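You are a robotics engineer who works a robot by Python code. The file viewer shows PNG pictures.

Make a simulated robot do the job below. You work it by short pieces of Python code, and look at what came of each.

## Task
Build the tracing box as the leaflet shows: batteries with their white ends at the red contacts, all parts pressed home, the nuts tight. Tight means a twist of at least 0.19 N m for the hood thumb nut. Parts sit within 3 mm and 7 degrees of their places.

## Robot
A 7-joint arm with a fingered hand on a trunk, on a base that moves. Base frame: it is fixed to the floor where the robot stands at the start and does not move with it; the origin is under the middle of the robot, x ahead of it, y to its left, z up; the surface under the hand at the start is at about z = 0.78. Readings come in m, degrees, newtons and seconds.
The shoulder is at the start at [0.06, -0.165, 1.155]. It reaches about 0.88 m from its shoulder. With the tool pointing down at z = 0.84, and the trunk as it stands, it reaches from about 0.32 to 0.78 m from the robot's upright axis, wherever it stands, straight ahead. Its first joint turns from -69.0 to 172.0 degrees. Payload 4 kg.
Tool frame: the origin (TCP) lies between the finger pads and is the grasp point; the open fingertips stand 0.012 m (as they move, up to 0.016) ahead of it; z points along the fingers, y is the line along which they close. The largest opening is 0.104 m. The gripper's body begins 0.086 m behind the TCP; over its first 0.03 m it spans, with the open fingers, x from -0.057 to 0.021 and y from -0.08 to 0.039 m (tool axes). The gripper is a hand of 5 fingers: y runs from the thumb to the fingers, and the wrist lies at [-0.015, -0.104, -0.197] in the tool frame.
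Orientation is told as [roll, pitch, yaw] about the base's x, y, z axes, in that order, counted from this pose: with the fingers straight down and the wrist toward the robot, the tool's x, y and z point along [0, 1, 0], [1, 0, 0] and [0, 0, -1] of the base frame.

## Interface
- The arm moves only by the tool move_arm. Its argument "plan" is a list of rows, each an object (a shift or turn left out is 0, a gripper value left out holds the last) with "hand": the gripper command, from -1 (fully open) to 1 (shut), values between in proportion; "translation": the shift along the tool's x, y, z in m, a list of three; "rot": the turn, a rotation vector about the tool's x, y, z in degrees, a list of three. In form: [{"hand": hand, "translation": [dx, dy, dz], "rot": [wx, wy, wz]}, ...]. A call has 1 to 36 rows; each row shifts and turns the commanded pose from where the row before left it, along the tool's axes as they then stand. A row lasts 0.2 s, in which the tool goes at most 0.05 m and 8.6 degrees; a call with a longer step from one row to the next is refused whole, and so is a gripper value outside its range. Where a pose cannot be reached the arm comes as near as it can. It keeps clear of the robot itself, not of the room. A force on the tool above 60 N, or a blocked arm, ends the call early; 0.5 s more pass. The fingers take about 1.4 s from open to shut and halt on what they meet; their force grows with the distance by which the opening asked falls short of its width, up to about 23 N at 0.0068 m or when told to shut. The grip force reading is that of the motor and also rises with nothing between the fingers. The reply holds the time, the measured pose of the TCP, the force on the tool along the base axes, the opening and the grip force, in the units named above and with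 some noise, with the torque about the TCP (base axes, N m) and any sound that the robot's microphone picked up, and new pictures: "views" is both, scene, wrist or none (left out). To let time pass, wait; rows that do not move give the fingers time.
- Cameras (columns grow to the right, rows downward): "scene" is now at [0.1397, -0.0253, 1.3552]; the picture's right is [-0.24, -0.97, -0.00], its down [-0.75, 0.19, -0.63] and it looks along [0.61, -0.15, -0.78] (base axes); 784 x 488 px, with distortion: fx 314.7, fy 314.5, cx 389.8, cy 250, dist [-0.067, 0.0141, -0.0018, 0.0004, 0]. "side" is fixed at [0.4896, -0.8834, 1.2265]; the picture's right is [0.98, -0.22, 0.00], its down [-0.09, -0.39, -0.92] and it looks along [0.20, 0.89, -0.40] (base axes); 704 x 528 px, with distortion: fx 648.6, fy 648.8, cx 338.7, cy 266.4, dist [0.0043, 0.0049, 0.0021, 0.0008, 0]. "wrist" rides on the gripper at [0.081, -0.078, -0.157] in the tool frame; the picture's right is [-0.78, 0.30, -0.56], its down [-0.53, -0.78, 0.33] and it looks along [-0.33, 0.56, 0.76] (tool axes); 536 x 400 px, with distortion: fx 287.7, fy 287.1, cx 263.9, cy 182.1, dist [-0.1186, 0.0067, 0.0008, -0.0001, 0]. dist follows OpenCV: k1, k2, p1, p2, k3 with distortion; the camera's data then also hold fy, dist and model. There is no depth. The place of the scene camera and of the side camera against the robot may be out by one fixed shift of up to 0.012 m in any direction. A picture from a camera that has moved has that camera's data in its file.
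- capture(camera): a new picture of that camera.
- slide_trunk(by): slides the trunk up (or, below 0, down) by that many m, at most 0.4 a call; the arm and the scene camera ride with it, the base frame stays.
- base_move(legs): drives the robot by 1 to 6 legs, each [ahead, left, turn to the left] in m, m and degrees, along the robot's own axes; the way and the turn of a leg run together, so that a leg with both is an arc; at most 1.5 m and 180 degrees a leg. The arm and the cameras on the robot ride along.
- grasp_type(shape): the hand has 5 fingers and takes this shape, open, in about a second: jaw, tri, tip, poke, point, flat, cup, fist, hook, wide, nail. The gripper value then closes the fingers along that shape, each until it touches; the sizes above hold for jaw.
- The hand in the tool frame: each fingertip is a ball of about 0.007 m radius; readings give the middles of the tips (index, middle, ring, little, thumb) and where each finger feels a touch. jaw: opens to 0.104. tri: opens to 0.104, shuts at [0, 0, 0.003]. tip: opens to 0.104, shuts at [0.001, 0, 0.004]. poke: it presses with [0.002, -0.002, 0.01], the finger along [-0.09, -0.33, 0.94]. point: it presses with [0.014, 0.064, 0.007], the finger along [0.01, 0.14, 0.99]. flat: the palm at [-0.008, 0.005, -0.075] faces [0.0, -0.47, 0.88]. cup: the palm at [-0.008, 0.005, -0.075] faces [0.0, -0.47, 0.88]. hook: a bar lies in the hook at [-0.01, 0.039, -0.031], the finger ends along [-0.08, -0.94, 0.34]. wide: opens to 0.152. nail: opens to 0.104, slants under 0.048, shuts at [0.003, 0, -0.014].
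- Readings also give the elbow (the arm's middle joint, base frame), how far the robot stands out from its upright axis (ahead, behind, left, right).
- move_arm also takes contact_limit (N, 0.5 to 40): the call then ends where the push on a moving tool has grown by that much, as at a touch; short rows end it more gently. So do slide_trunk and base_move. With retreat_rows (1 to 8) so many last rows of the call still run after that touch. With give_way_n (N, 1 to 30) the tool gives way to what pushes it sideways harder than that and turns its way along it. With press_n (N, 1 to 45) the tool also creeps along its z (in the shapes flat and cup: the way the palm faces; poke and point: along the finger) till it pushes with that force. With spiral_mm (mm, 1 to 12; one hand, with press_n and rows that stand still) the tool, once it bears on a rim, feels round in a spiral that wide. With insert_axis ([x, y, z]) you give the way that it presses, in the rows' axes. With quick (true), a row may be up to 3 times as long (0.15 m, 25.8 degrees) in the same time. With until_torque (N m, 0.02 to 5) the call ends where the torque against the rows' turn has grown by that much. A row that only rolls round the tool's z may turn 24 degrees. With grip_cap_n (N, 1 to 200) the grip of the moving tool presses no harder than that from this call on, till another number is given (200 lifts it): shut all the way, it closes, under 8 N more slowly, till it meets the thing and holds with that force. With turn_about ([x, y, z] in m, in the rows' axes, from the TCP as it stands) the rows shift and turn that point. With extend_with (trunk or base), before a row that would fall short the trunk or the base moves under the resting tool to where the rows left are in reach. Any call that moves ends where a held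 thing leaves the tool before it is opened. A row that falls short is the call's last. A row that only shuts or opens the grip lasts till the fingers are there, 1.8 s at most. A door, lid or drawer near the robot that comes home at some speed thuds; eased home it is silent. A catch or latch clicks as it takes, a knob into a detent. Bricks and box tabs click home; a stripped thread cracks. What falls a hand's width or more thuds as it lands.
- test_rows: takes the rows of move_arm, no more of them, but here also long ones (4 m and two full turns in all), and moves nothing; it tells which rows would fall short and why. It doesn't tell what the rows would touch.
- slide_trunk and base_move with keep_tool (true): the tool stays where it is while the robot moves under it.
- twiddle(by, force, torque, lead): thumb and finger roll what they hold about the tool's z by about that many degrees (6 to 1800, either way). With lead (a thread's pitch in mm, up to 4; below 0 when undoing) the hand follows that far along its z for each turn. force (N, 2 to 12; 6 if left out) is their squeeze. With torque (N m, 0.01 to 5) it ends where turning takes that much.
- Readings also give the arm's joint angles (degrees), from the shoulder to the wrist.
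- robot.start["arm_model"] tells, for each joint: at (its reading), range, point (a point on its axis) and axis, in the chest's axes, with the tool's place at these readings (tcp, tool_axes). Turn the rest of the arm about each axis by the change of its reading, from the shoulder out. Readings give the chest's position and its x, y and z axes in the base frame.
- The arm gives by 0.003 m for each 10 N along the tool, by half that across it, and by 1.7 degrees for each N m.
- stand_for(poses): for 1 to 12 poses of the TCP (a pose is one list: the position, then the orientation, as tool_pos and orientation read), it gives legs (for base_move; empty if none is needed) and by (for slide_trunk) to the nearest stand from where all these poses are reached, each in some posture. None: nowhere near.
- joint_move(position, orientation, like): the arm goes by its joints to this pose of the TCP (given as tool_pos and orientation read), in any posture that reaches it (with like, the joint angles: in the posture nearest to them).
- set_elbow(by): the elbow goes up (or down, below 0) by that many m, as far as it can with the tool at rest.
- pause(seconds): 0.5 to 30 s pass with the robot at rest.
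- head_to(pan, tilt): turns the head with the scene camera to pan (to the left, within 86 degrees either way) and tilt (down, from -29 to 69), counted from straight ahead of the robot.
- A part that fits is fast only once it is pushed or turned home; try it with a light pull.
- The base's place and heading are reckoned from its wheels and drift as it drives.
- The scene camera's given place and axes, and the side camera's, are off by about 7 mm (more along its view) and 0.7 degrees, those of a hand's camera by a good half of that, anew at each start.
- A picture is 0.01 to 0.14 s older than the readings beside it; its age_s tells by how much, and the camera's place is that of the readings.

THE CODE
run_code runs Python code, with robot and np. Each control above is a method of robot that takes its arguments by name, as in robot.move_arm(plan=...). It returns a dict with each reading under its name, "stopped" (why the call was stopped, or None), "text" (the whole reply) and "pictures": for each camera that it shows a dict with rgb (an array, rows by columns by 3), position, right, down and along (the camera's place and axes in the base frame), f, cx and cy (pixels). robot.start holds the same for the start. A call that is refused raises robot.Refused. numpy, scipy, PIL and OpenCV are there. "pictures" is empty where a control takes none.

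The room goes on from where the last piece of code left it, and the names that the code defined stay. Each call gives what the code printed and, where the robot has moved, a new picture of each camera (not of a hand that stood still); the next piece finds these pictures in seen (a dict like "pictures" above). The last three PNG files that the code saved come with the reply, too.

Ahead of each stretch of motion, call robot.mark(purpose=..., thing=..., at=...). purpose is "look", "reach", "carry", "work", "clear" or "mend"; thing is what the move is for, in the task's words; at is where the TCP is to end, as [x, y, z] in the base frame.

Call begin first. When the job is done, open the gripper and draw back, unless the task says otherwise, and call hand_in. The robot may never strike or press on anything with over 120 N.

Request:
begin()

```text
The code runs in /workdir/runs/start0.
time_s: 0.0
tool_pos: [0.5072, -0.1275, 1.0544]
orientation: [0.1, 0.1, 0.1]
wrist_force: [1.3, -0.2, 0.1]
torque: [-0.02, -0.02, -0.04]
opening: 0.1037
gripper_force: 0.1
shape: jaw
fingertips: [[0.0065, 0.0578, 0.0029], [-0.0107, 0.0595, 0.0034], [-0.0278, 0.0587, -0.0003], [-0.0433, 0.0571, -0.0196], [-0.0001, -0.0588, 0.0025]]
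joint angles: [74.9, 47.4, -52.7, 122.4, -120.8, 102.1, -119.9]
elbow: [0.298, -0.4068, 1.1012]
trunk travel left (down, up): [-0.65, 0.26]
robot x, y, heading: [0.0042, -0.0022, 0.0]
stands out: [0.582, 0.24, 0.24, 0.484]
chest position: [0.003, -0.0035, 1.1553]
chest axes: [[1.0, 0.0, -0.0024], [0.0, 1.0, 0.0026], [0.0024, -0.0026, 1.0]]
head pan, tilt: [-14.1, 50.8]
at 0 s; pictures: scene, wrist, side
```

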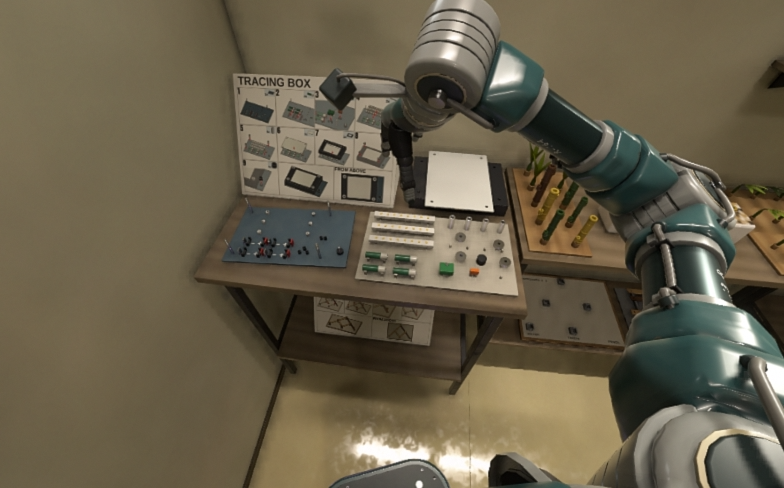

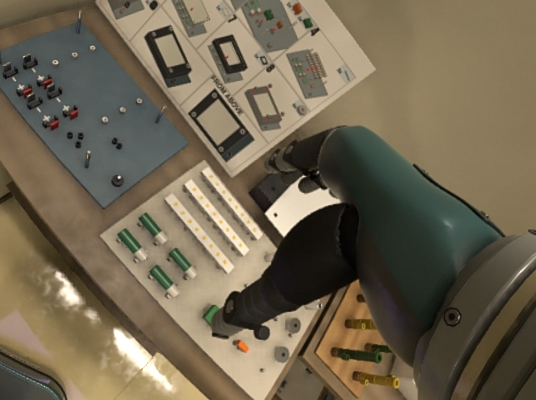

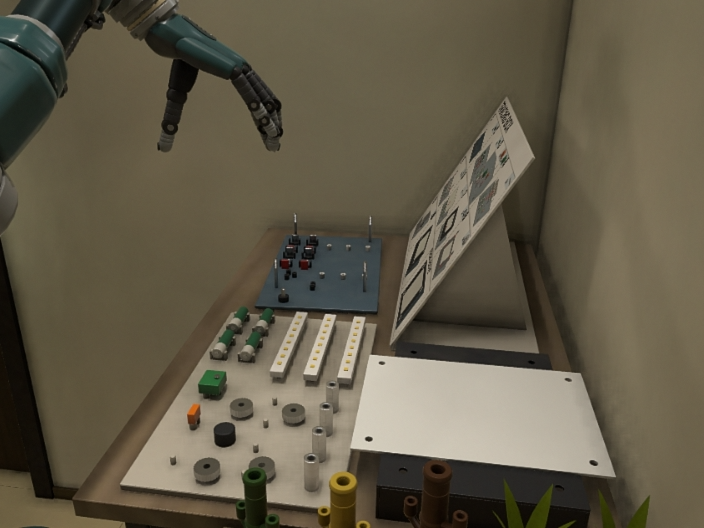

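```python
import numpy as np, cv2, json
from PIL import Image
print(robot.start.keys())
for k,v in robot.start.items():
    if k not in('pictures','text'): print(k,v)
P=robot.start['pictures']
for c in P:
    print(c,{k:(v if k!='rgb' else v.shape) for k,v in P[c].items()})
def crop(img,x0,y0,x1,y1,s,name):
    im=Image.fromarray(img[y0:y1,x0:x1]).resize((int((x1-x0)*s),int((y1-y0)*s)),Image.LANCZOS); im.save(name)
crop(P['scene']['rgb'],225,65,415,215,6,'a.png')
crop(P['scene']['rgb'],210,140,530,305,4,'b.png')
crop(P['wrist']['rgb'],80,0,390,190,4,'c.png')
```

```text
dict_keys(['stopped', 'text', 'time_s', 'tool_pos', 'orientation', 'wrist_force', 'torque', 'opening', 'gripper_force', 'shape', 'fingertips', 'joint angles', 'elbow', 'trunk travel left (down, up)', 'robot x, y, heading', 'stands out', 'chest position', 'chest axes', 'head pan, tilt', 'pictures', 'arm_model'])
stopped None
time_s 0.0
tool_pos [0.5072, -0.1275, 1.0544]
orientation [0.1, 0.1, 0.1]
wrist_force [1.3, -0.2, 0.1]
torque [-0.02, -0.02, -0.04]
opening 0.1037
gripper_force 0.1
shape jaw
fingertips [[0.0065, 0.0578, 0.0029], [-0.0107, 0.0595, 0.0034], [-0.0278, 0.0587, -0.0003], [-0.0433, 0.0571, -0.0196], [-0.0001, -0.0588, 0.0025]]
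joint angles [74.9, 47.4, -52.7, 122.4, -120.8, 102.1, -119.9]
elbow [0.298, -0.4068, 1.1012]
trunk travel left (down, up) [-0.65, 0.26]
robot x, y, heading [0.0042, -0.0022, 0.0]
stands out [0.582, 0.24, 0.24, 0.484]
chest position [0.003, -0.0035, 1.1553]
chest axes [[1.0, 0.0, -0.0024], [0.0, 1.0, 0.0026], [0.0024, -0.0026, 1.0]]
head pan, tilt [-14.1, 50.8]
arm_model {'at': [74.88, 47.43, -52.66, 122.36, -120.81, 102.14, -119.87], 'range': [[-66.0, 170.0], [-23.0, 147.0], [-147.0, 147.0], [2.0, 144.0], [-164.0, 164.0], [-115.0, 115.0], [-172.0, 172.0]], 'point': [[0.0572, -0.0919, 0.0003], [0.0572, -0.1619, 0.0005], [0.1238, -0.2371, -0.0172], [0.2938, -0.4017, -0.0497], [0.3393, -0.3214, -0.001], [0.3959, -0.1365, 0.0988], [0.4292, -0.1367, 0.055]], 'axis': [[0.0, -1.0, 0.0026], [-0.2586, -0.0026, -0.966], [0.6534, -0.737, -0.173], [-0.226, -0.408, 0.8846], [0.2604, 0.8497, 0.4585], [-0.6905, 0.4958, -0.5267], [0.605, -0.0034, -0.7963]], 'slides': [False, False, False, False, False, False, False], 'tcp': [0.5011, -0.1223, -0.0981], 'tool_axes': [[0.0001, 1.0, -0.0042], [1.0, -0.0001, 0.0039], [0.0039, -0.0042, -1.0]]}
scene {'position': array([ 0.1397, -0.0253,  1.3552]), 'right': array([-0.2437, -0.9699, -0.002 ]), 'down': array([-0.7526,  0.1904, -0.6304]), 'along': array([ 0.6117, -0.1521, -0.7763]), 'f': 314.7, 'cx': 389.8, 'cy': 250.0, 'fy': 314.5, 'dist': array([-0.067 ,  0.0141, -0.0018,  0.0004,  0.    ]), 'model': 'radial', 'age_s': 0.095, 'rgb': (488, 784, 3)}
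wrist {'position': array([ 0.4283, -0.0473,  1.2108]), 'right': array([ 0.2967, -0.7776,  0.5544]), 'down': array([-0.7772, -0.534 , -0.3331]), 'along': array([ 0.555 , -0.332 , -0.7627]), 'f': 287.7, 'cx': 263.9, 'cy': 182.1, 'fy': 287.1, 'dist': array([-1.186e-01,  6.700e-03,  8.000e-04, -1.000e-04,  0.000e+00]), 'model': 'radial', 'age_s': 0.096, 'rgb': (400, 536, 3)}
side {'position': array([ 0.4896, -0.8834,  1.2265]), 'right': array([ 0.9763, -0.2165,  0.    ]), 'down': array([-0.0866, -0.3905, -0.9165]), 'along': array([ 0.1985,  0.8948, -0.3999]), 'f': 648.6, 'cx': 338.7, 'cy': 266.4, 'fy': 648.8, 'dist': array([0.0043, 0.0049, 0.0021, 0.0008, 0.    ]), 'model': 'radial', 'age_s': 0.074, 'rgb': (528, 704, 3)}
at 0 s; pictures: a.png, b.png, c.png
```

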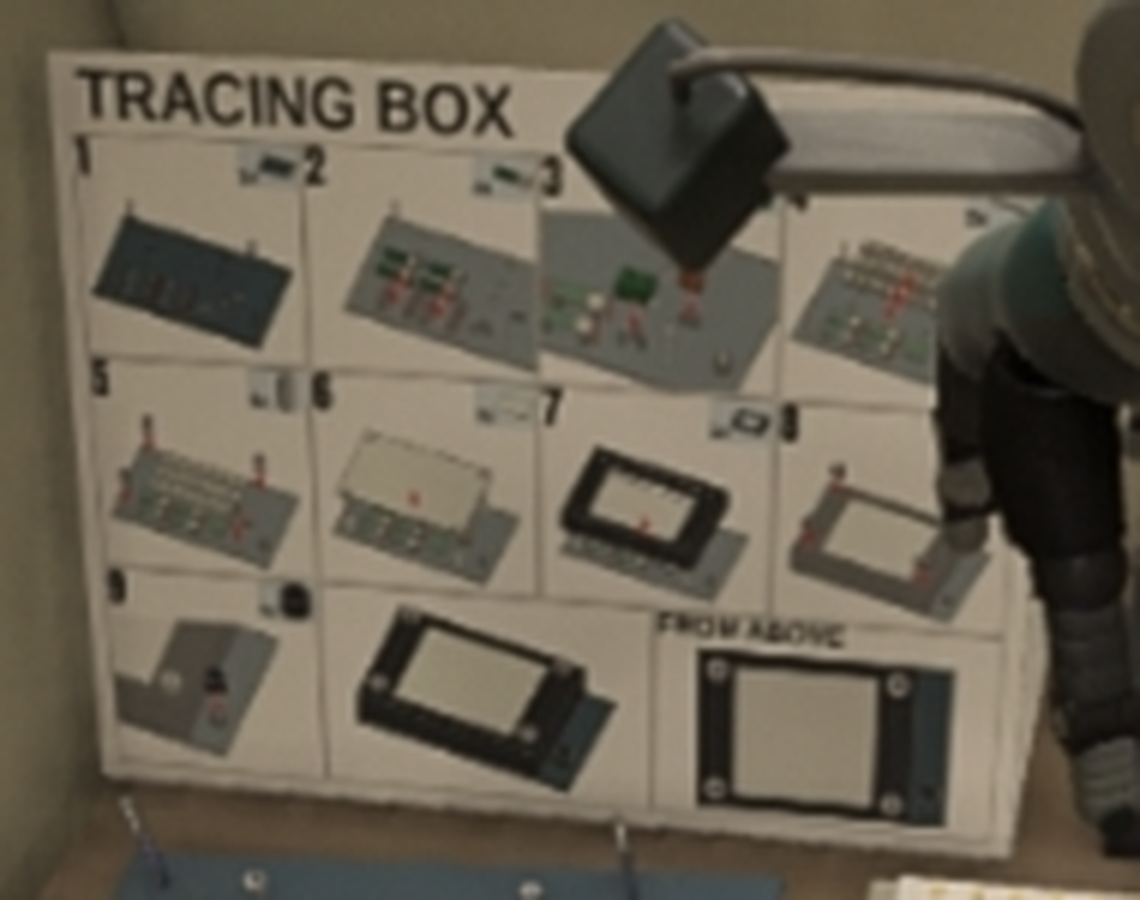

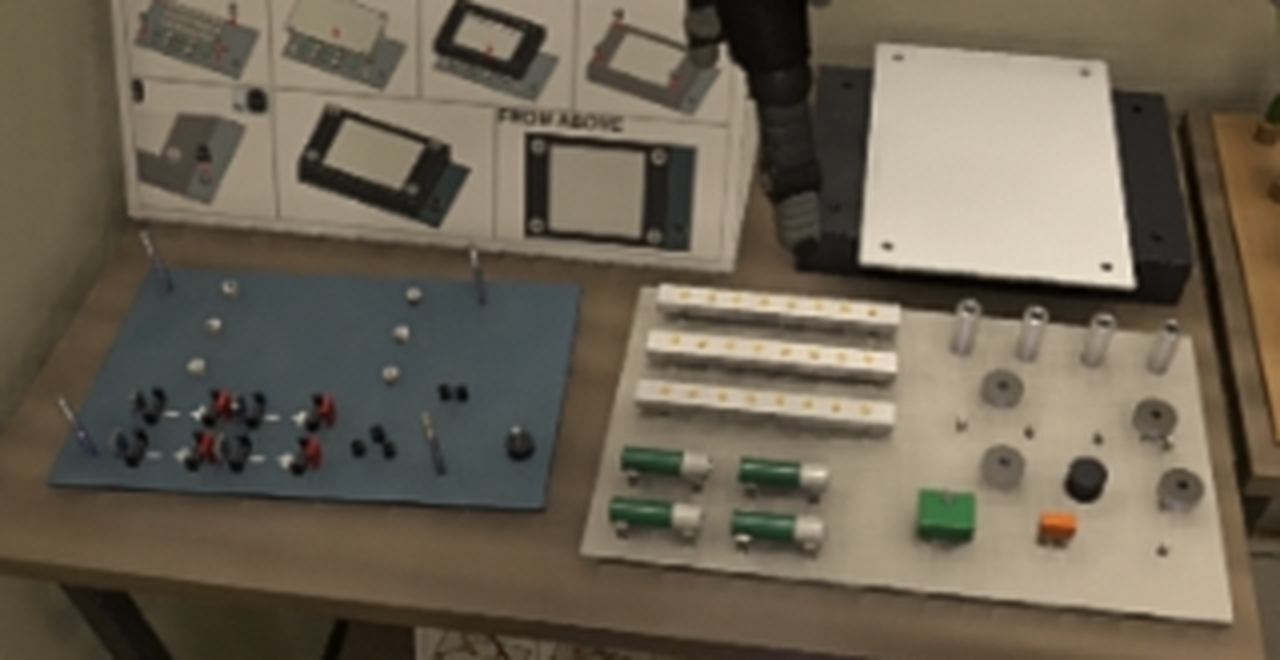

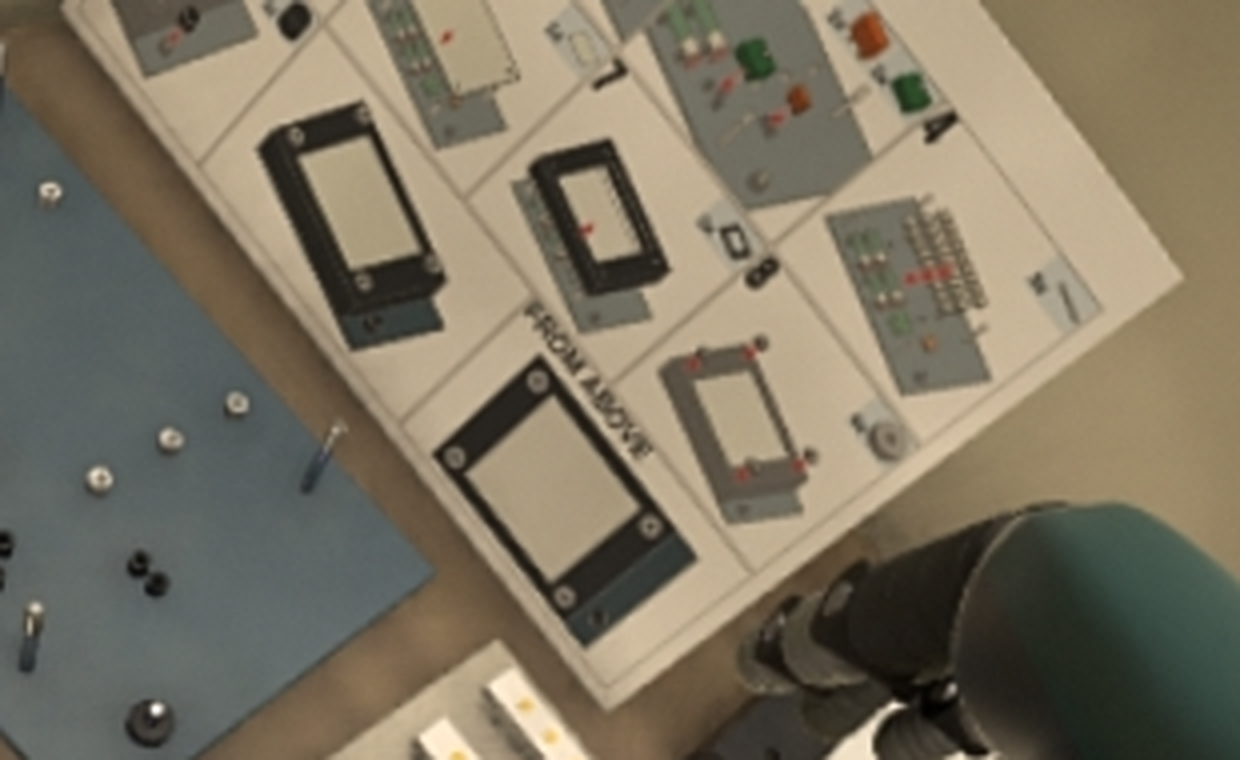

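```python
import time
def avgcap(cam,n=8):
    acc=None
    for i in range(n):
        r=robot.capture(camera=cam); p=r['pictures'][cam]
        acc=p['rgb'].astype(np.float32) if acc is None else acc+p['rgb']
    q=dict(p); q['rgb']=np.clip(acc/n+.5,0,255).astype(np.uint8); q['f32']=acc/n
    q['tool_pos']=r.get('tool_pos'); q['orientation']=r.get('orientation')
    return q
t=time.time()
S0=avgcap('scene',12); D0=avgcap('side',12); W0=avgcap('wrist',12)
print(time.time()-t)
r=robot.capture(camera='side'); print(r['text'])
def crop(img,x0,y0,x1,y1,s,name,gamma=1.0):
    a=img[y0:y1,x0:x1]
    if gamma!=1: a=(255*(a/255.)**gamma).astype(np.uint8)
    Image.fromarray(a).resize((int((x1-x0)*s),int((y1-y0)*s)),Image.BICUBIC).save(name)
crop(D0['rgb'],240,200,400,325,8,'a.png',.8)
crop(D0['rgb'],110,295,400,510,4.5,'b.png',.8)
crop(W0['rgb'],0,0,200,220,5.5,'c.png',.8)
```

```text
20.99243974685669
taken
at 0 s; pictures: a.png, b.png, c.png
```

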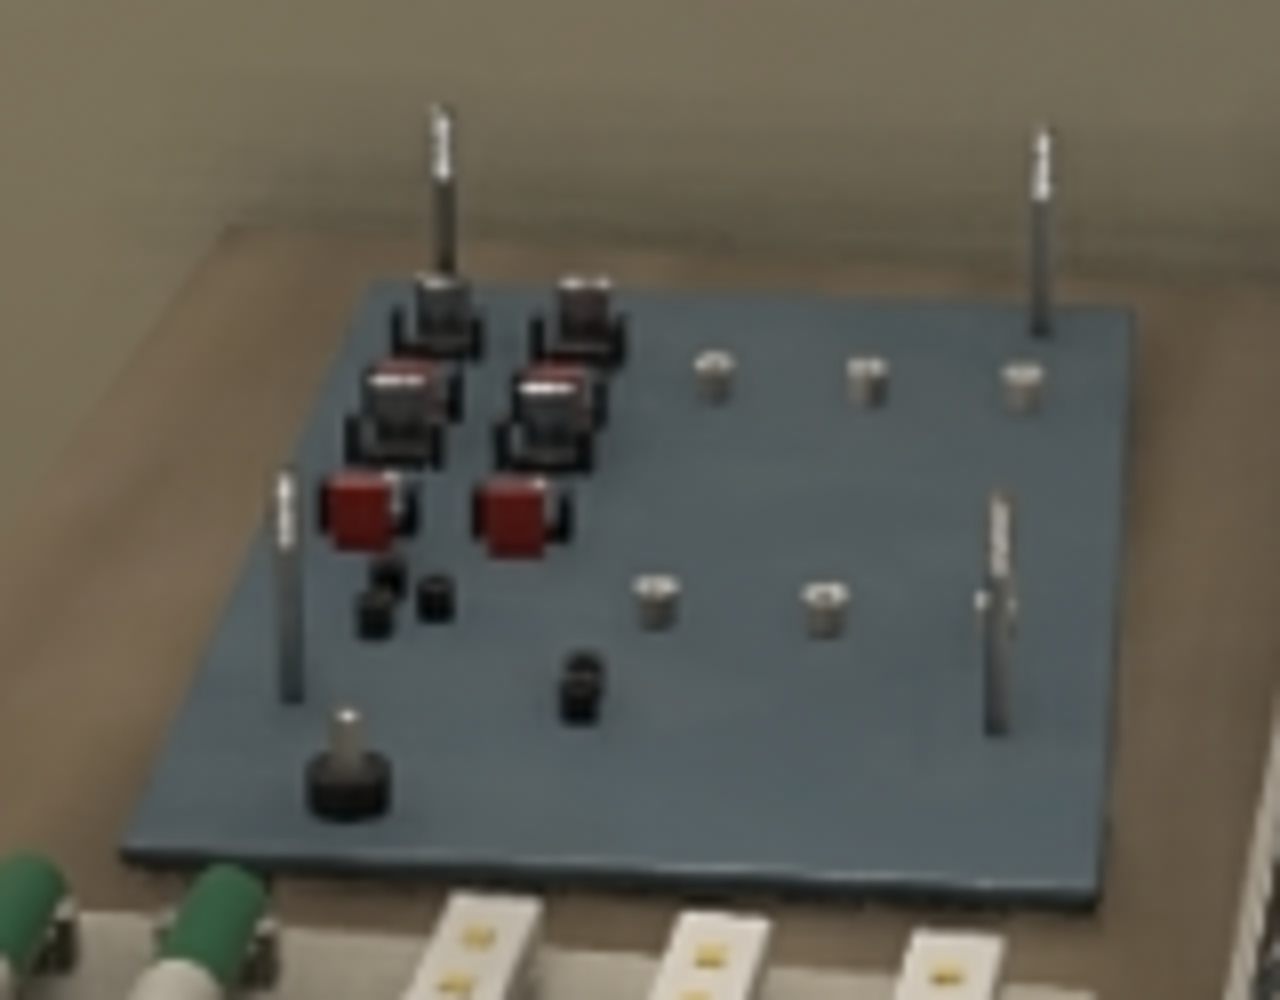

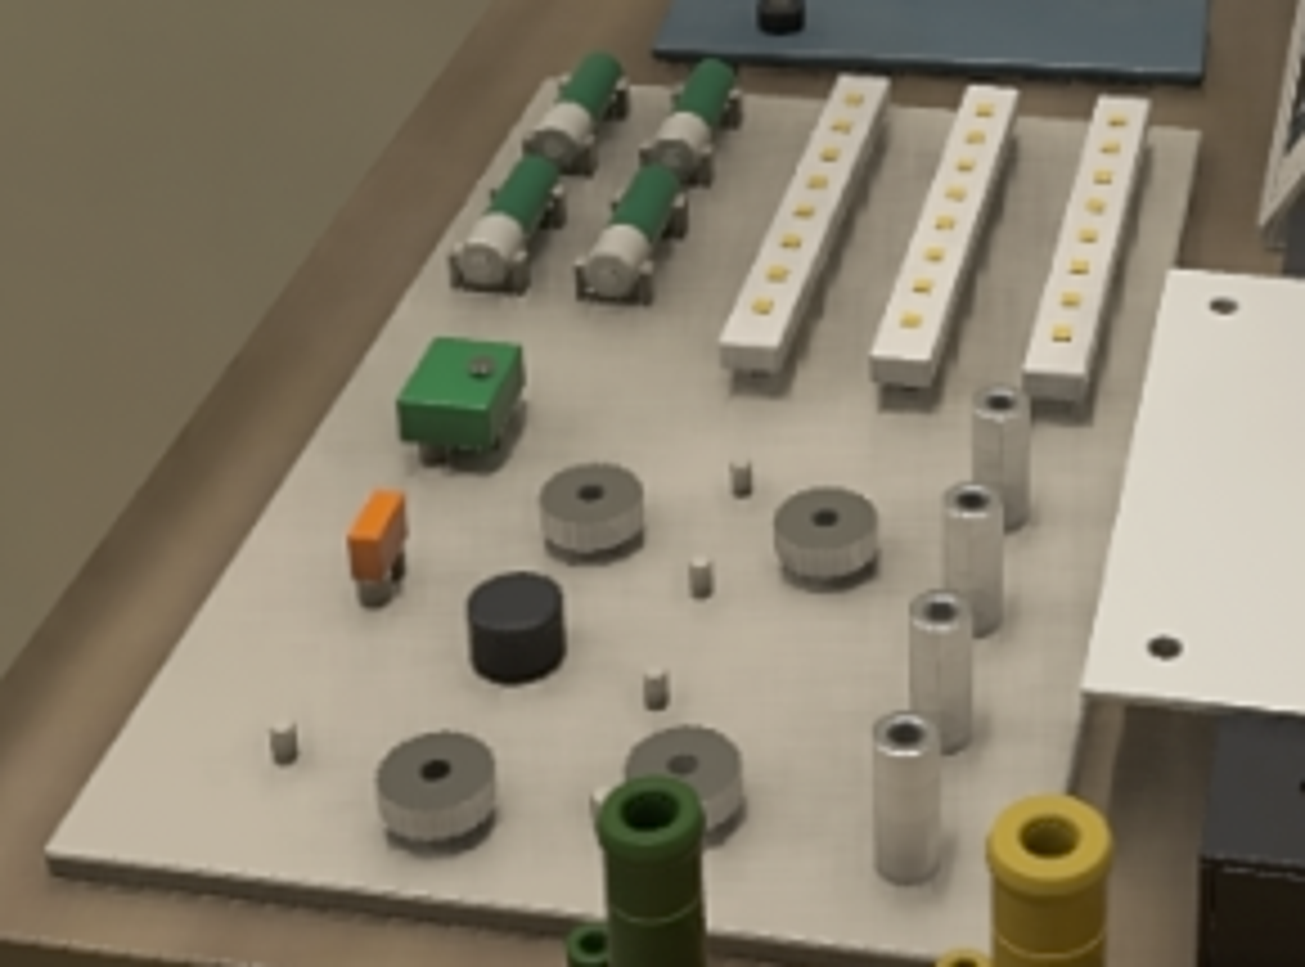

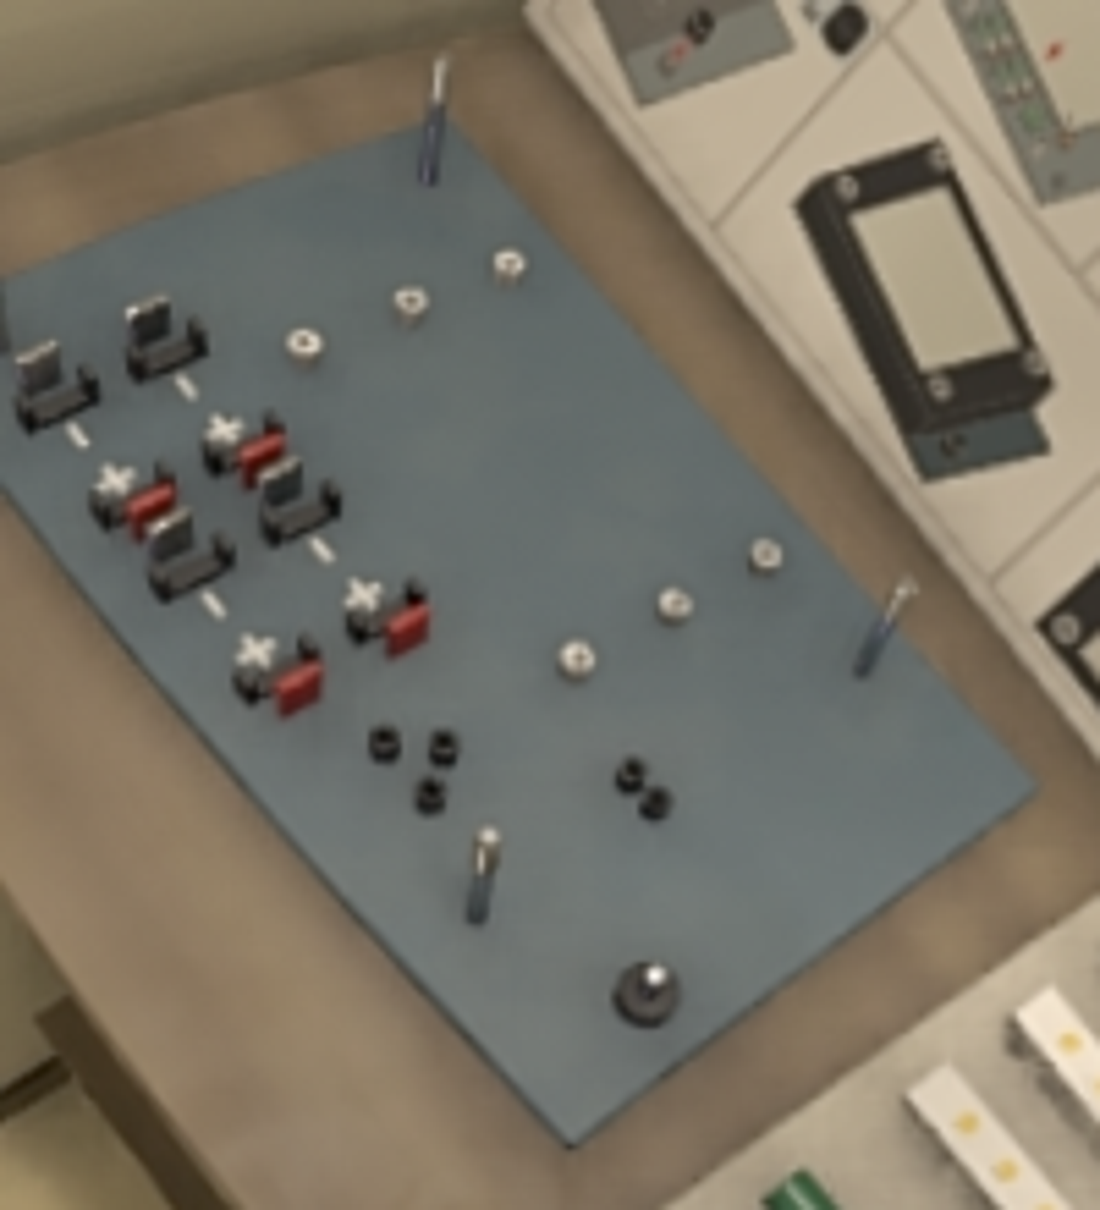

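```python
crop(W0['rgb'],90,150,340,400,4.8,'a.png',.9)
crop(D0['rgb'],330,320,640,528,4,'b.png',.6)
crop(W0['rgb'],130,0,380,180,5.5,'c.png',.9)
```

```text
at 0 s; pictures: a.png, b.png, c.png
```

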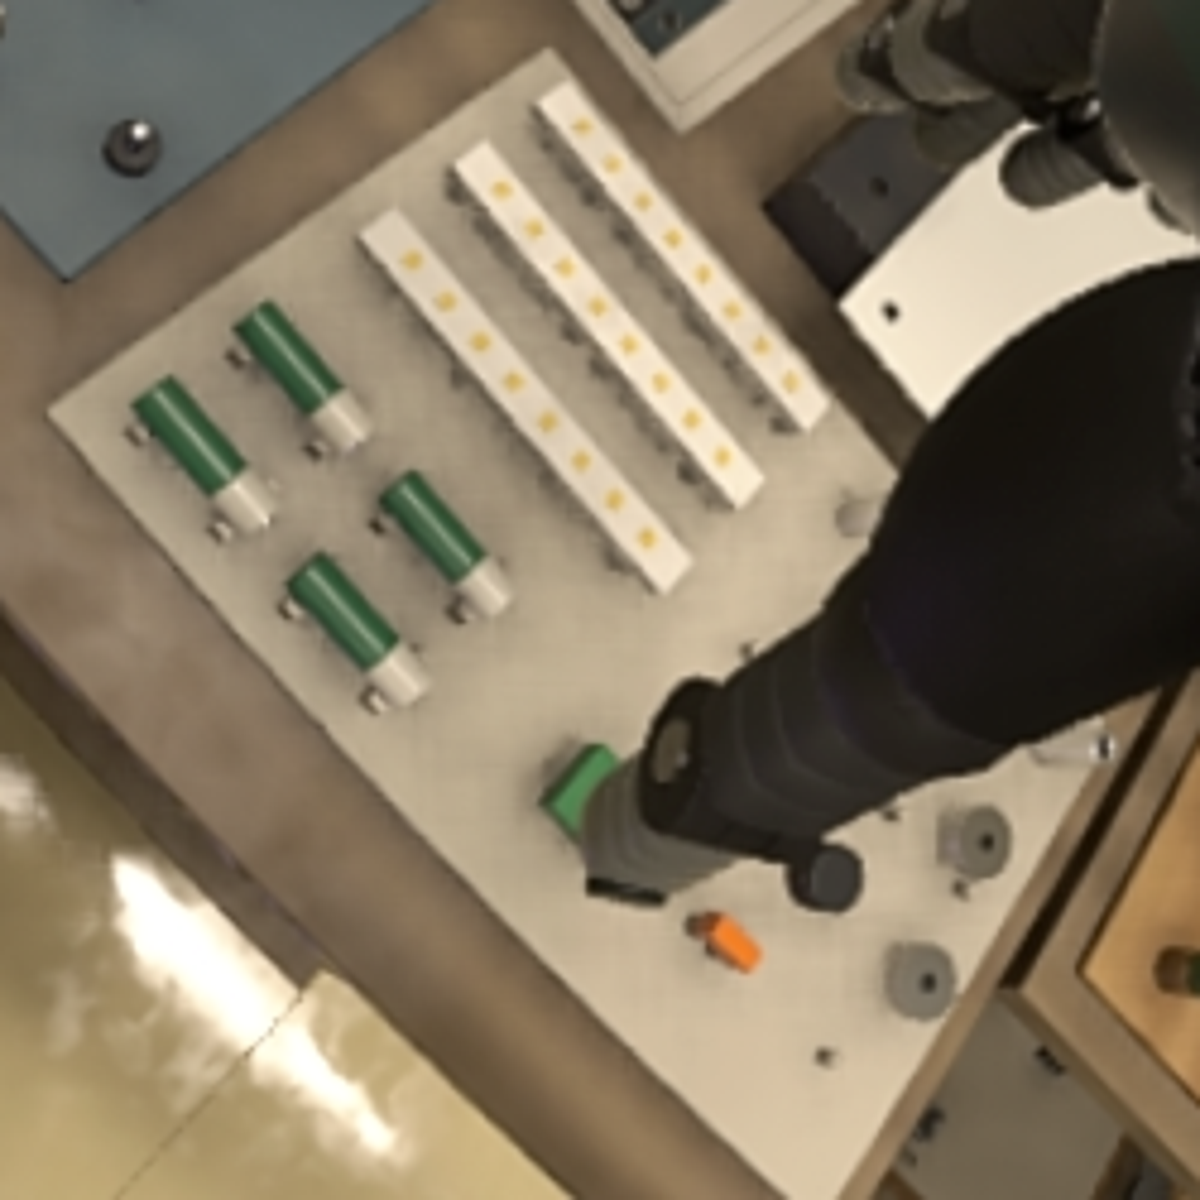

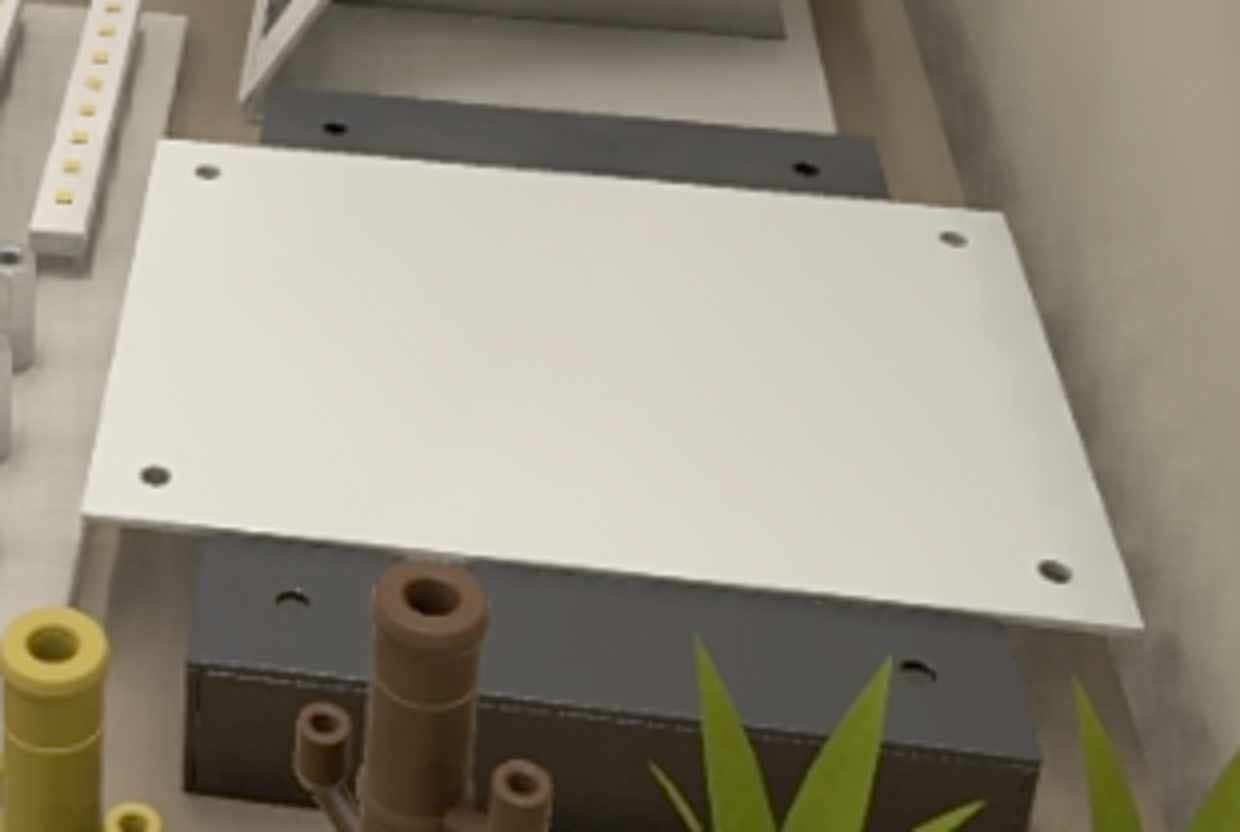

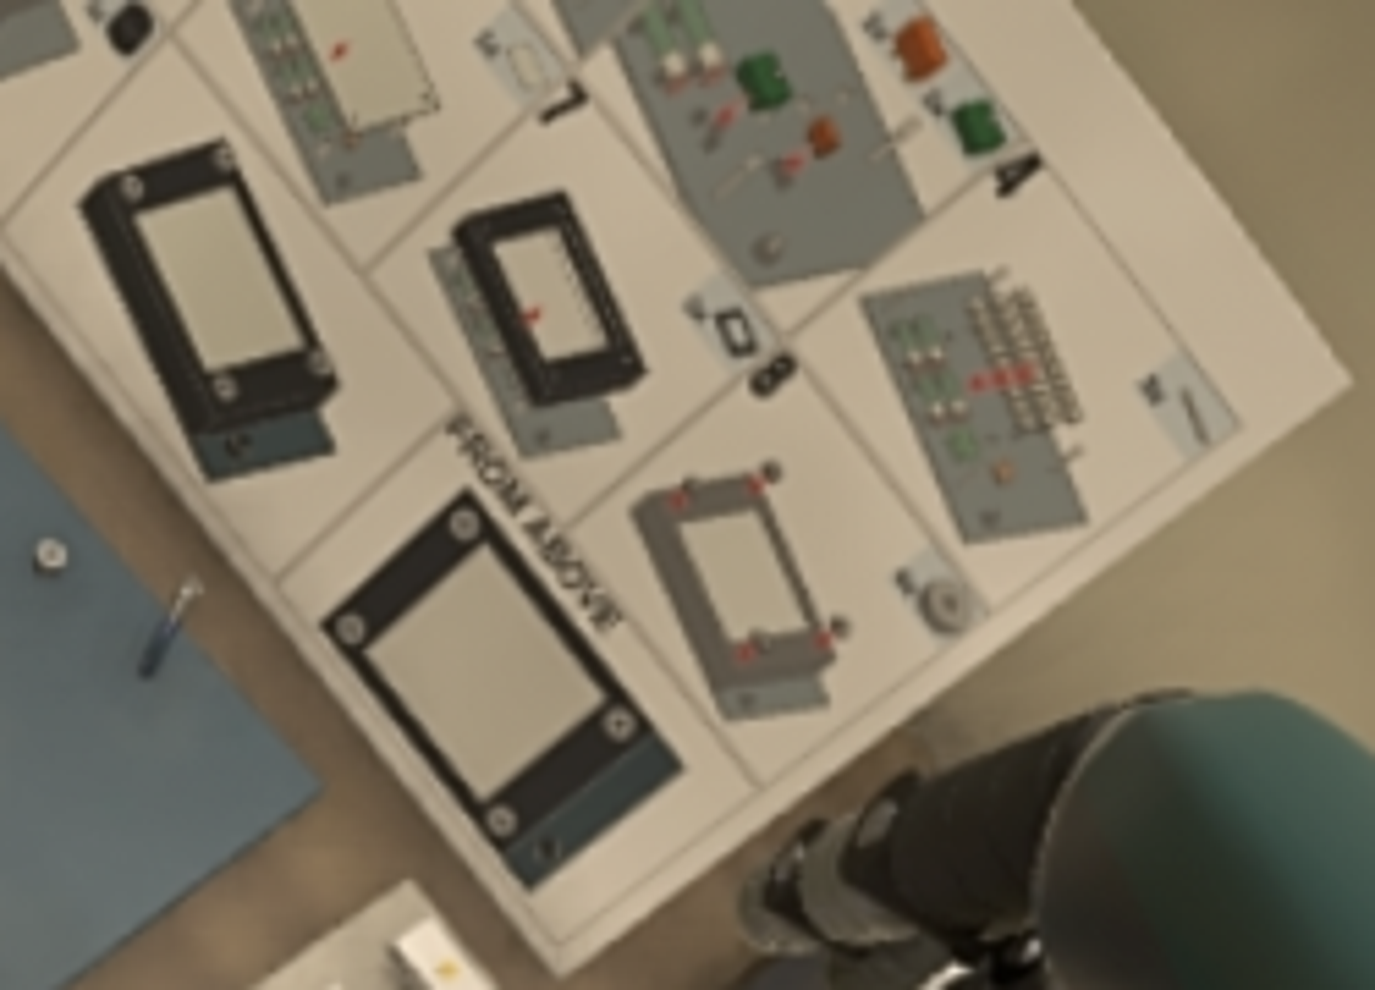

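```python
crop(S0['rgb'],215,190,365,280,9,'a.png',.8)
crop(S0['rgb'],350,200,525,300,8,'b.png',.9)
crop(S0['rgb'],395,140,525,225,9,'c.png',.55)
```

```text
at 0 s; pictures: a.png, b.png, c.png
```

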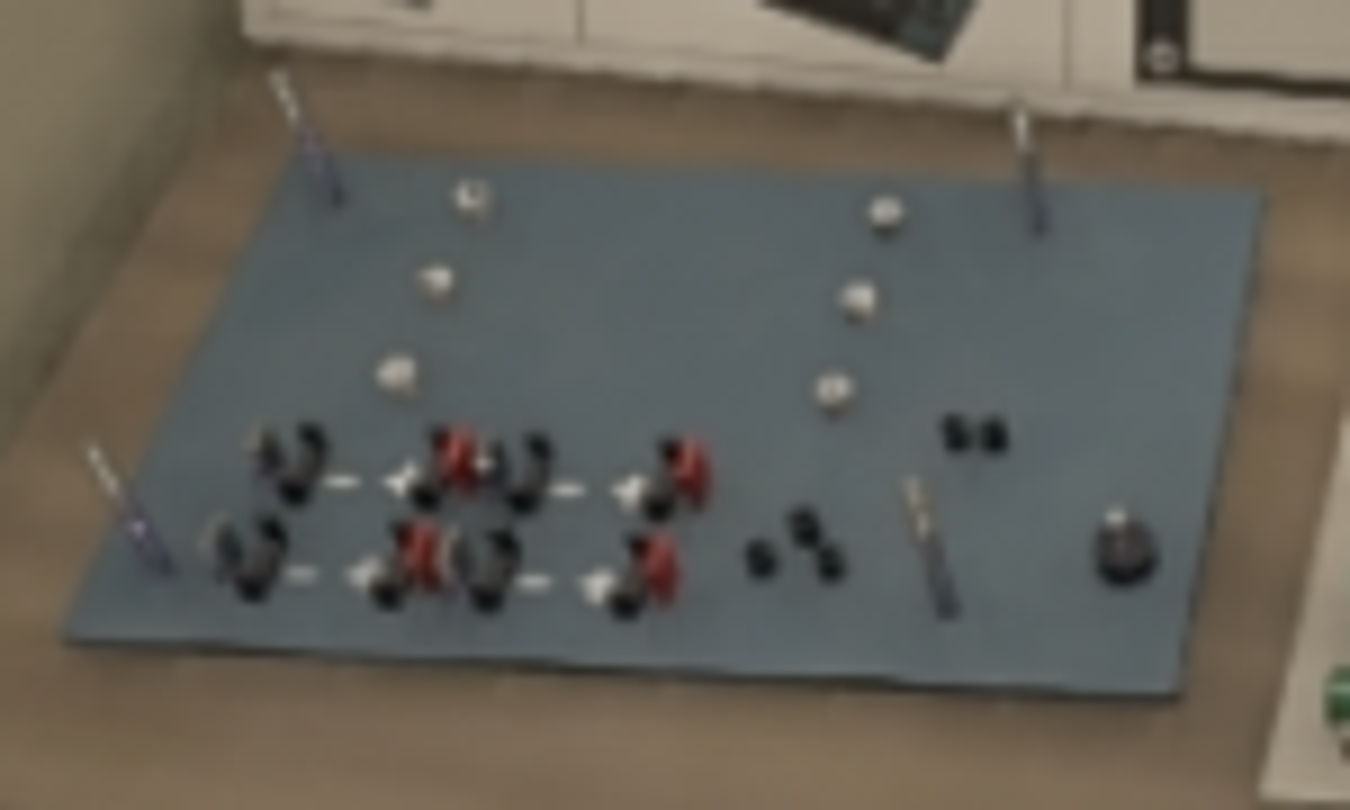

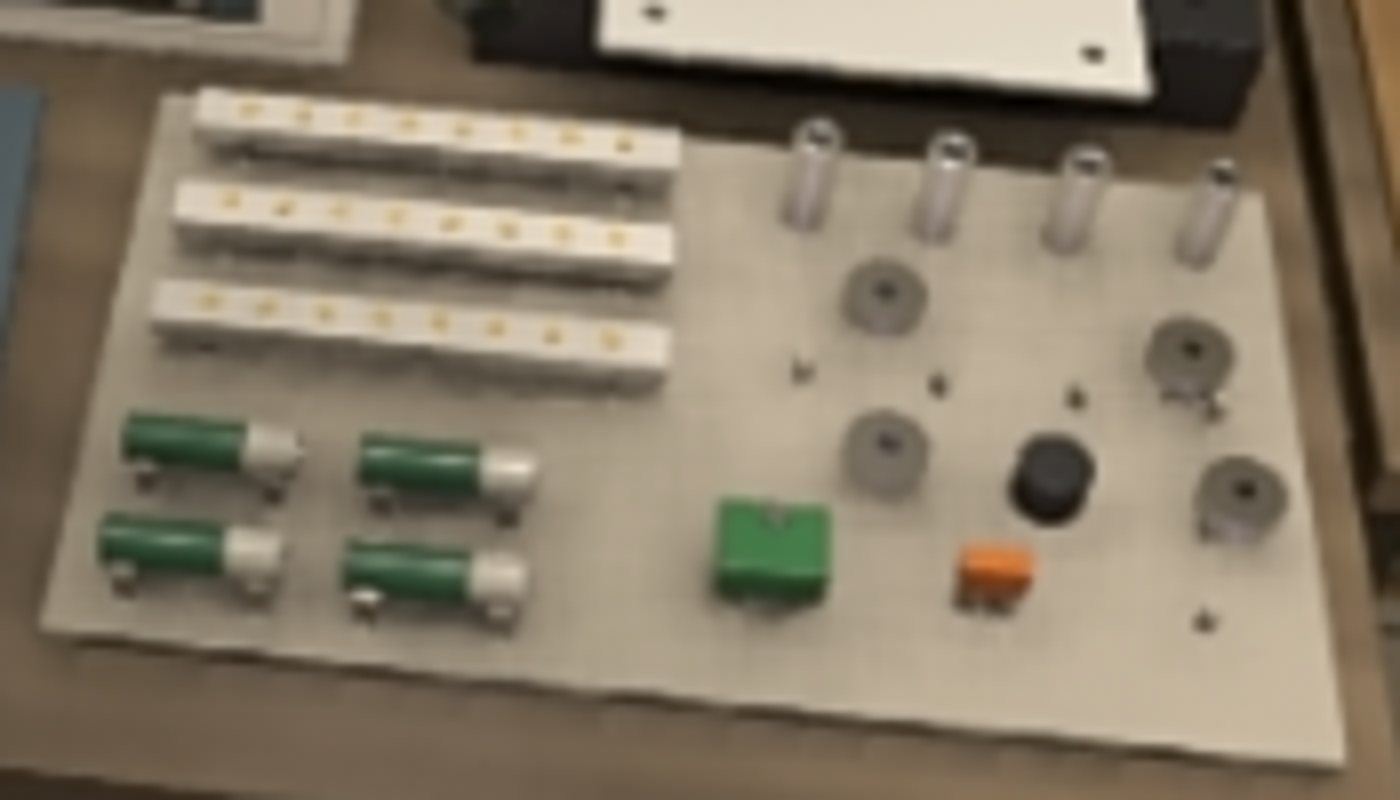

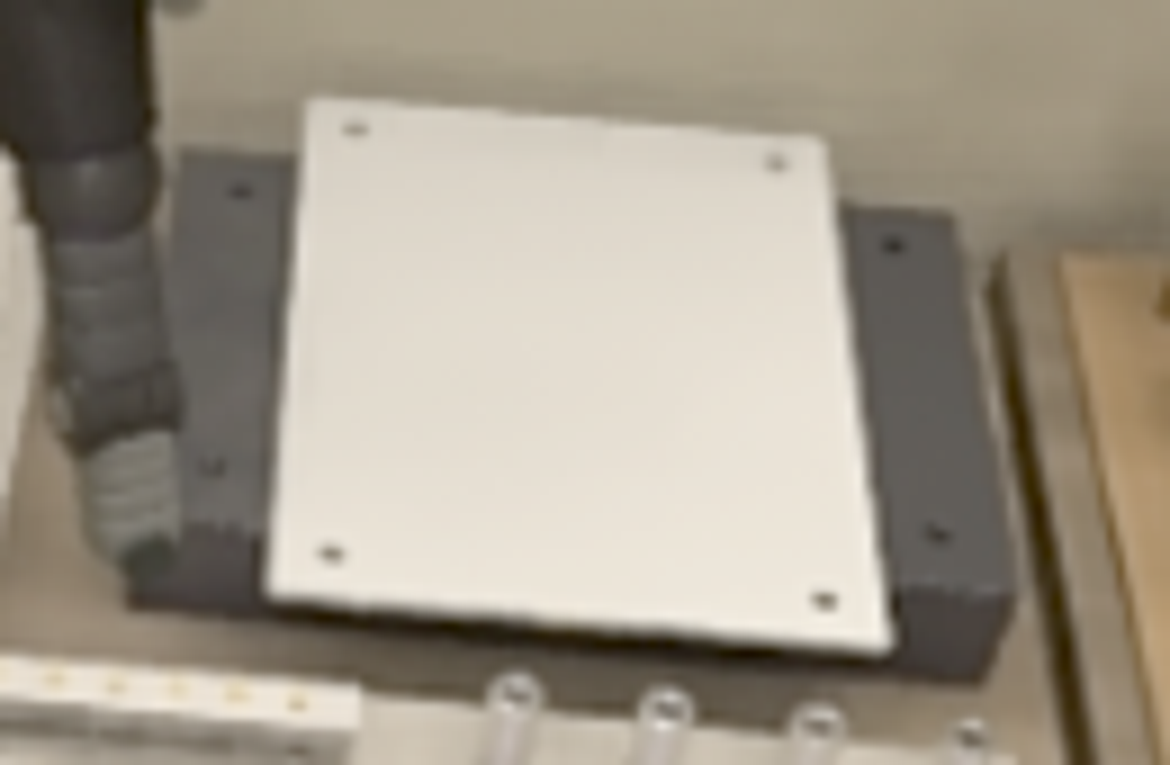

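```python
from scipy.spatial.transform import Rotation as Ro
from scipy.optimize import least_squares
np.set_printoptions(precision=4,suppress=True,linewidth=150)
class Cam:
    def __init__(s,p,dt=np.zeros(3),dr=np.zeros(3)):
        R=np.array([p['right'],p['down'],p['along']],float).T
        u,_,vt=np.linalg.svd(R); R=u@vt
        s.t=np.array(p['position'],float)+R@dt
        s.R=R@Ro.from_rotvec(dr).as_matrix()
        s.K=np.array([[p['f'],0,p['cx']],[0,p['fy'],p['cy']],[0,0,1.]]); s.d=np.array(p['dist'],float)
        s.img=p['rgb']
    def proj(s,X):
        X=np.atleast_2d(X); c=(X-s.t)@s.R
        x=c[:,0]/c[:,2]; y=c[:,1]/c[:,2]; r2=x*x+y*y; k1,k2,p1,p2,k3=s.d
        f=1+k1*r2+k2*r2**2+k3*r2**3
        xd=x*f+2*p1*x*y+p2*(r2+2*x*x); yd=y*f+p1*(r2+2*y*y)+2*p2*x*y
        return np.c_[s.K[0,0]*xd+s.K[0,2],s.K[1,1]*yd+s.K[1,2]]
    def ray(s,uv):
        uv=np.array(uv,float).reshape(-1,1,2)
        n=cv2.undistortPointsIter(uv,s.K,s.d,None,None,(3,50,1e-10)).reshape(-1,2)
        d=np.c_[n,np.ones(len(n))]@s.R.T
        return d/np.linalg.norm(d,axis=1)[:,None]
    def onz(s,uv,z):
        d=s.ray(uv); return np.squeeze(s.t+d*((z-s.t[2])/d[:,2])[:,None])
def tri(pairs):
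    A=np.zeros((3,3));b=np.zeros(3)
    for c,uv in pairs:
        d=c.ray(uv)[0]; M=np.eye(3)-np.outer(d,d); A+=M; b+=M@c.t
    return np.linalg.solve(A,b)
def U(x0,y0,s,d): return {k:np.array([x0+v[0]/s-.5,y0+v[1]/s-.5]) for k,v in d.items()}
OBS={'S0':{},'D0':{},'W0':{}}
OBS['D0'].update(U(240,200,8,dict(cFR=(122,852),cBR=(1100,890),cBL=(1133,312),cFL=(370,280),tFL=(441,107),bBL=(1041,332),tBL=(1043,127),bFR=(290,698),tFR=(285,472),bBR=(996,730),tBR=(1000,492),
  sL1=(714,362),sL2=(867,367),sL3=(1023,373),sR1=(656,586),sR2=(825,594),sR3=(996,601),shaft=(347,714))))
OBS['W0'].update(U(0,0,5.5,dict(cFR=(571,1143),cBR=(1037,790),bBL=(428,180),tBL=(443,62),bBR=(862,672),tBR=(908,585),bFR=(477,917),tFR=(488,836),
  sL1=(304,343),sL2=(410,300),sL3=(508,263),sR1=(576,658),sR2=(674,603),sR3=(765,553),shaft=(655,974))))
OBS['S0'].update(U(215,190,9,dict(cFL=(63,637),cFR=(1180,692),cBR=(1266,193),cBL=(297,150),bBL=(338,202),tBL=(279,75),bBR=(1039,230),tBR=(1018,108),bFL=(168,572),tFL=(90,447),bFR=(949,611),tFR=(912,485),
  sL1=(396,371),sL2=(436,278),sL3=(471,195),sR1=(833,388),sR2=(858,298),sR3=(885,211),shaft=(1116,518))))
OBS['D0'].update(U(110,295,4.5,dict(l1a=(853,99),l1h=(763,305),l2a=(985,110),l2h=(911,320),l3a=(1117,121),l3h=(1061,332),sp1=(1000,401),sp2=(972,499),sp3=(939,610),sp4=(904,733),
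  n1=(591,492),n2=(825,517),n3=(435,769),n4=(682,764),knob=(516,598),gdot=(482,366),trFR=(48,848),trBL=(1199,131),trFL=(548,77))))
OBS['W0'].update(U(90,150,4.8,dict(l1a=(412,260),l1h=(647,538),l2a=(502,189),l2h=(722,457),l3a=(582,126),l3h=(791,382),sp4=(1103,747),n3=(928,983),n4=(987,842),knob=(834,877),trFL=(48,411),trBL=(551,46),dFL=(891,311),hFL=(880,186))))
OBS['S0'].update(U(350,200,8,dict(l1a=(209,301),l1h=(611,340),l2a=(231,201),l2h=(616,238),l3a=(250,109),l3h=(625,144),sp1=(819,135),sp2=(953,149),sp3=(1087,163),sp4=(1222,175),
  n1=(888,442),n2=(885,290),n3=(1245,490),n4=(1191,348),knob=(1056,465),gdot=(776,513),trFL=(40,626),trFR=(1347,762),trBL=(163,95),trBR=(1260,194))))
OBS['D0'].update(U(330,320,4,dict(dFL=(207,172),dBL=(953,238),dFR=(155,475),dBR=(1055,571),hFL=(335,128),hBL=(805,168),hFR=(292,600),hBR=(917,671),dcFL=(161,139),dcBL=(1003,212),dcFR=(82,513),dcBR=(1143,625),hcFR=(188,660),hcBR=(1037,762),hcBL=(872,138),hcFL=(267,88))))
OBS['S0'].update(U(395,140,9,dict(dBL=(355,129),dBR=(776,162),dFL=(331,553),dFR=(824,599),hBL=(239,190),hBR=(893,244),hFL=(211,466),hFR=(936,534),dcBL=(307,98),dcBR=(826,138),dcFL=(268,594),dcFR=(894,648),hcBL=(181,149),hcBR=(951,212),hcFR=(1014,592))))
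PIC={'S0':S0,'D0':D0,'W0':W0}
def ba0():
    names=[k for k in set(sum([list(o) for o in OBS.values()],[])) if sum(k in o for o in OBS.values())>=2]; names.sort()
    cams={k:Cam(PIC[k]) for k in OBS}
    X0=np.array([tri([(cams[c],OBS[c][k]) for c in OBS if k in OBS[c]]) for k in names])
    ck=list(OBS)
    def res(x):
        r=[];X=x[6*len(ck):].reshape(-1,3)
        for i,c in enumerate(ck):
            p=x[6*i:6*i+6]; cam=Cam(PIC[c],p[:3],p[3:])
            idx=[j for j,k in enumerate(names) if k in OBS[c]]
            r.append(((cam.proj(X[idx])-np.array([OBS[c][names[j]] for j in idx]))/0.3).ravel())
            s=(.0025,.004) if c[0]=='W' else (.007,.008)
            r.append(p[:3]/s[0]); r.append(p[3:]/s[1])
        return np.concatenate(r)
    o=least_squares(res,np.r_[np.zeros(6*len(ck)),X0.ravel()],loss='soft_l1',x_scale=0.001)
    X=o.x[6*len(ck):].reshape(-1,3)
    cams={c:Cam(PIC[c],o.x[6*i:6*i+3],o.x[6*i+3:6*i+6]) for i,c in enumerate(ck)}
    print(o.x[:18].reshape(3,6))
    for k,x in zip(names,X):
        print(k,x,[round(float(np.linalg.norm(cams[c].proj(x)[0]-OBS[c][k])),2) for c in ck if k in OBS[c]])
    return dict(zip(names,X)),cams
L,CAMS=ba0()
```

```text
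[[-0.0048  0.013  -0.0088 -0.0042  0.0029 -0.003 ]
 [-0.0028  0.0039  0.0046 -0.0038 -0.0018 -0.0008]
 [ 0.0019 -0.0005  0.0006  0.0013  0.      0.0004]]
bBL [0.7803 0.1884 0.7841] [0.06, 0.07, 0.11]
bBR [ 0.7188 -0.0097  0.7835] [0.38, 0.07, 0.14]
bFR [0.5875 0.0307 0.7849] [0.15, 0.13, 0.19]
cBL [0.8062 0.2015 0.7823] [0.54, 0.23]
cBR [ 0.7212 -0.0741  0.7811] [0.18, 0.42, 0.42]
cFL [0.6347 0.2546 0.7839] [0.19, 0.15]
cFR [ 0.5498 -0.0213  0.7818] [0.5, 0.29, 0.37]
dBL [ 0.8676 -0.3378  0.815 ] [0.09, 0.03]
dBR [ 0.8187 -0.4656  0.8145] [0.06, 0.02]
dFL [ 0.6736 -0.2629  0.8162] [0.03, 0.02, 0.02]
dFR [ 0.6243 -0.3904  0.8158] [0.12, 0.04]
dcBL [ 0.8887 -0.3284  0.8146] [0.11, 0.04]
dcBR [ 0.8268 -0.4869  0.8156] [0.15, 0.04]
dcFL [ 0.6654 -0.2415  0.8154] [0.72, 0.15]
dcFR [ 0.6036 -0.4012  0.8166] [0.85, 0.12]
gdot [ 0.4861 -0.2349  0.8066] [0.12, 0.06]
hBL [ 0.8472 -0.2919  0.8122] [0.09, 0.04]
hBR [ 0.7728 -0.4857  0.8119] [0.06, 0.02]
hFL [ 0.7195 -0.2427  0.8133] [0.22, 0.24, 0.24]
hFR [ 0.6446 -0.4359  0.8127] [0.16, 0.05]
hcBL [ 0.8748 -0.2806  0.812 ] [0.21, 0.07]
hcBR [ 0.7852 -0.5133  0.8096] [0.4, 0.08]
hcFR [ 0.617  -0.4474  0.8109] [0.41, 0.09]
knob [ 0.4891 -0.3198  0.7978] [0.43, 0.14, 0.15]
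l1a [ 0.6026 -0.1039  0.8012] [0.18, 0.08, 0.12]
l1h [ 0.5606 -0.2127  0.8008] [0.16, 0.12, 0.05]
l2a [ 0.6405 -0.1185  0.8008] [0.1, 0.03, 0.03]
l2h [ 0.5982 -0.2273  0.8001] [0.18, 0.07, 0.2]
l3a [ 0.678  -0.1328  0.8003] [0.17, 0.01, 0.1]
l3h [ 0.6356 -0.242   0.8004] [0.21, 0.11, 0.03]
n1 [ 0.5095 -0.279   0.7953] [0.02, 0.01]
n2 [ 0.5639 -0.3002  0.7945] [0.0, 0.0]
n3 [ 0.4692 -0.3703  0.7947] [0.12, 0.06, 0.11]
n4 [ 0.5208 -0.3799  0.7945] [0.2, 0.03, 0.1]
sL1 [0.6998 0.1681 0.7917] [0.04, 0.05, 0.02]
sL2 [0.7324 0.1577 0.7921] [0.22, 0.19, 0.11]
sL3 [0.7654 0.1482 0.7912] [0.07, 0.03, 0.07]
sR1 [0.6642 0.0528 0.7916] [0.24, 0.05, 0.17]
sR2 [0.697  0.0431 0.791 ] [0.09, 0.12, 0.06]
sR3 [0.7298 0.033  0.7908] [0.13, 0.16, 0.18]
shaft [ 0.5928 -0.0152  0.8025] [0.17, 0.03, 0.1]
sp1 [ 0.6087 -0.2932  0.8167] [0.26, 0.1]
sp2 [ 0.5942 -0.3305  0.8165] [0.1, 0.04]
sp3 [ 0.5794 -0.3678  0.8159] [0.17, 0.06]
sp4 [ 0.5649 -0.4053  0.8157] [0.28, 0.02, 0.13]
tBL [0.7795 0.188  0.8336] [0.14, 0.25, 0.41]
tBR [ 0.7185 -0.0099  0.8332] [0.83, 0.16, 0.05]
tFL [0.6491 0.2287 0.8346] [0.07, 0.06]
tFR [0.5885 0.0314 0.8325] [0.23, 0.15, 0.03]
trBL [ 0.7099 -0.1118  0.7819] [0.3, 0.15, 0.52]
trFL [ 0.514  -0.0369  0.7842] [0.36, 0.18, 0.22]
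trFR [ 0.3878 -0.3631  0.7827] [0.03, 0.01]
at 0 s; pictures: none, as the robot has not moved
```

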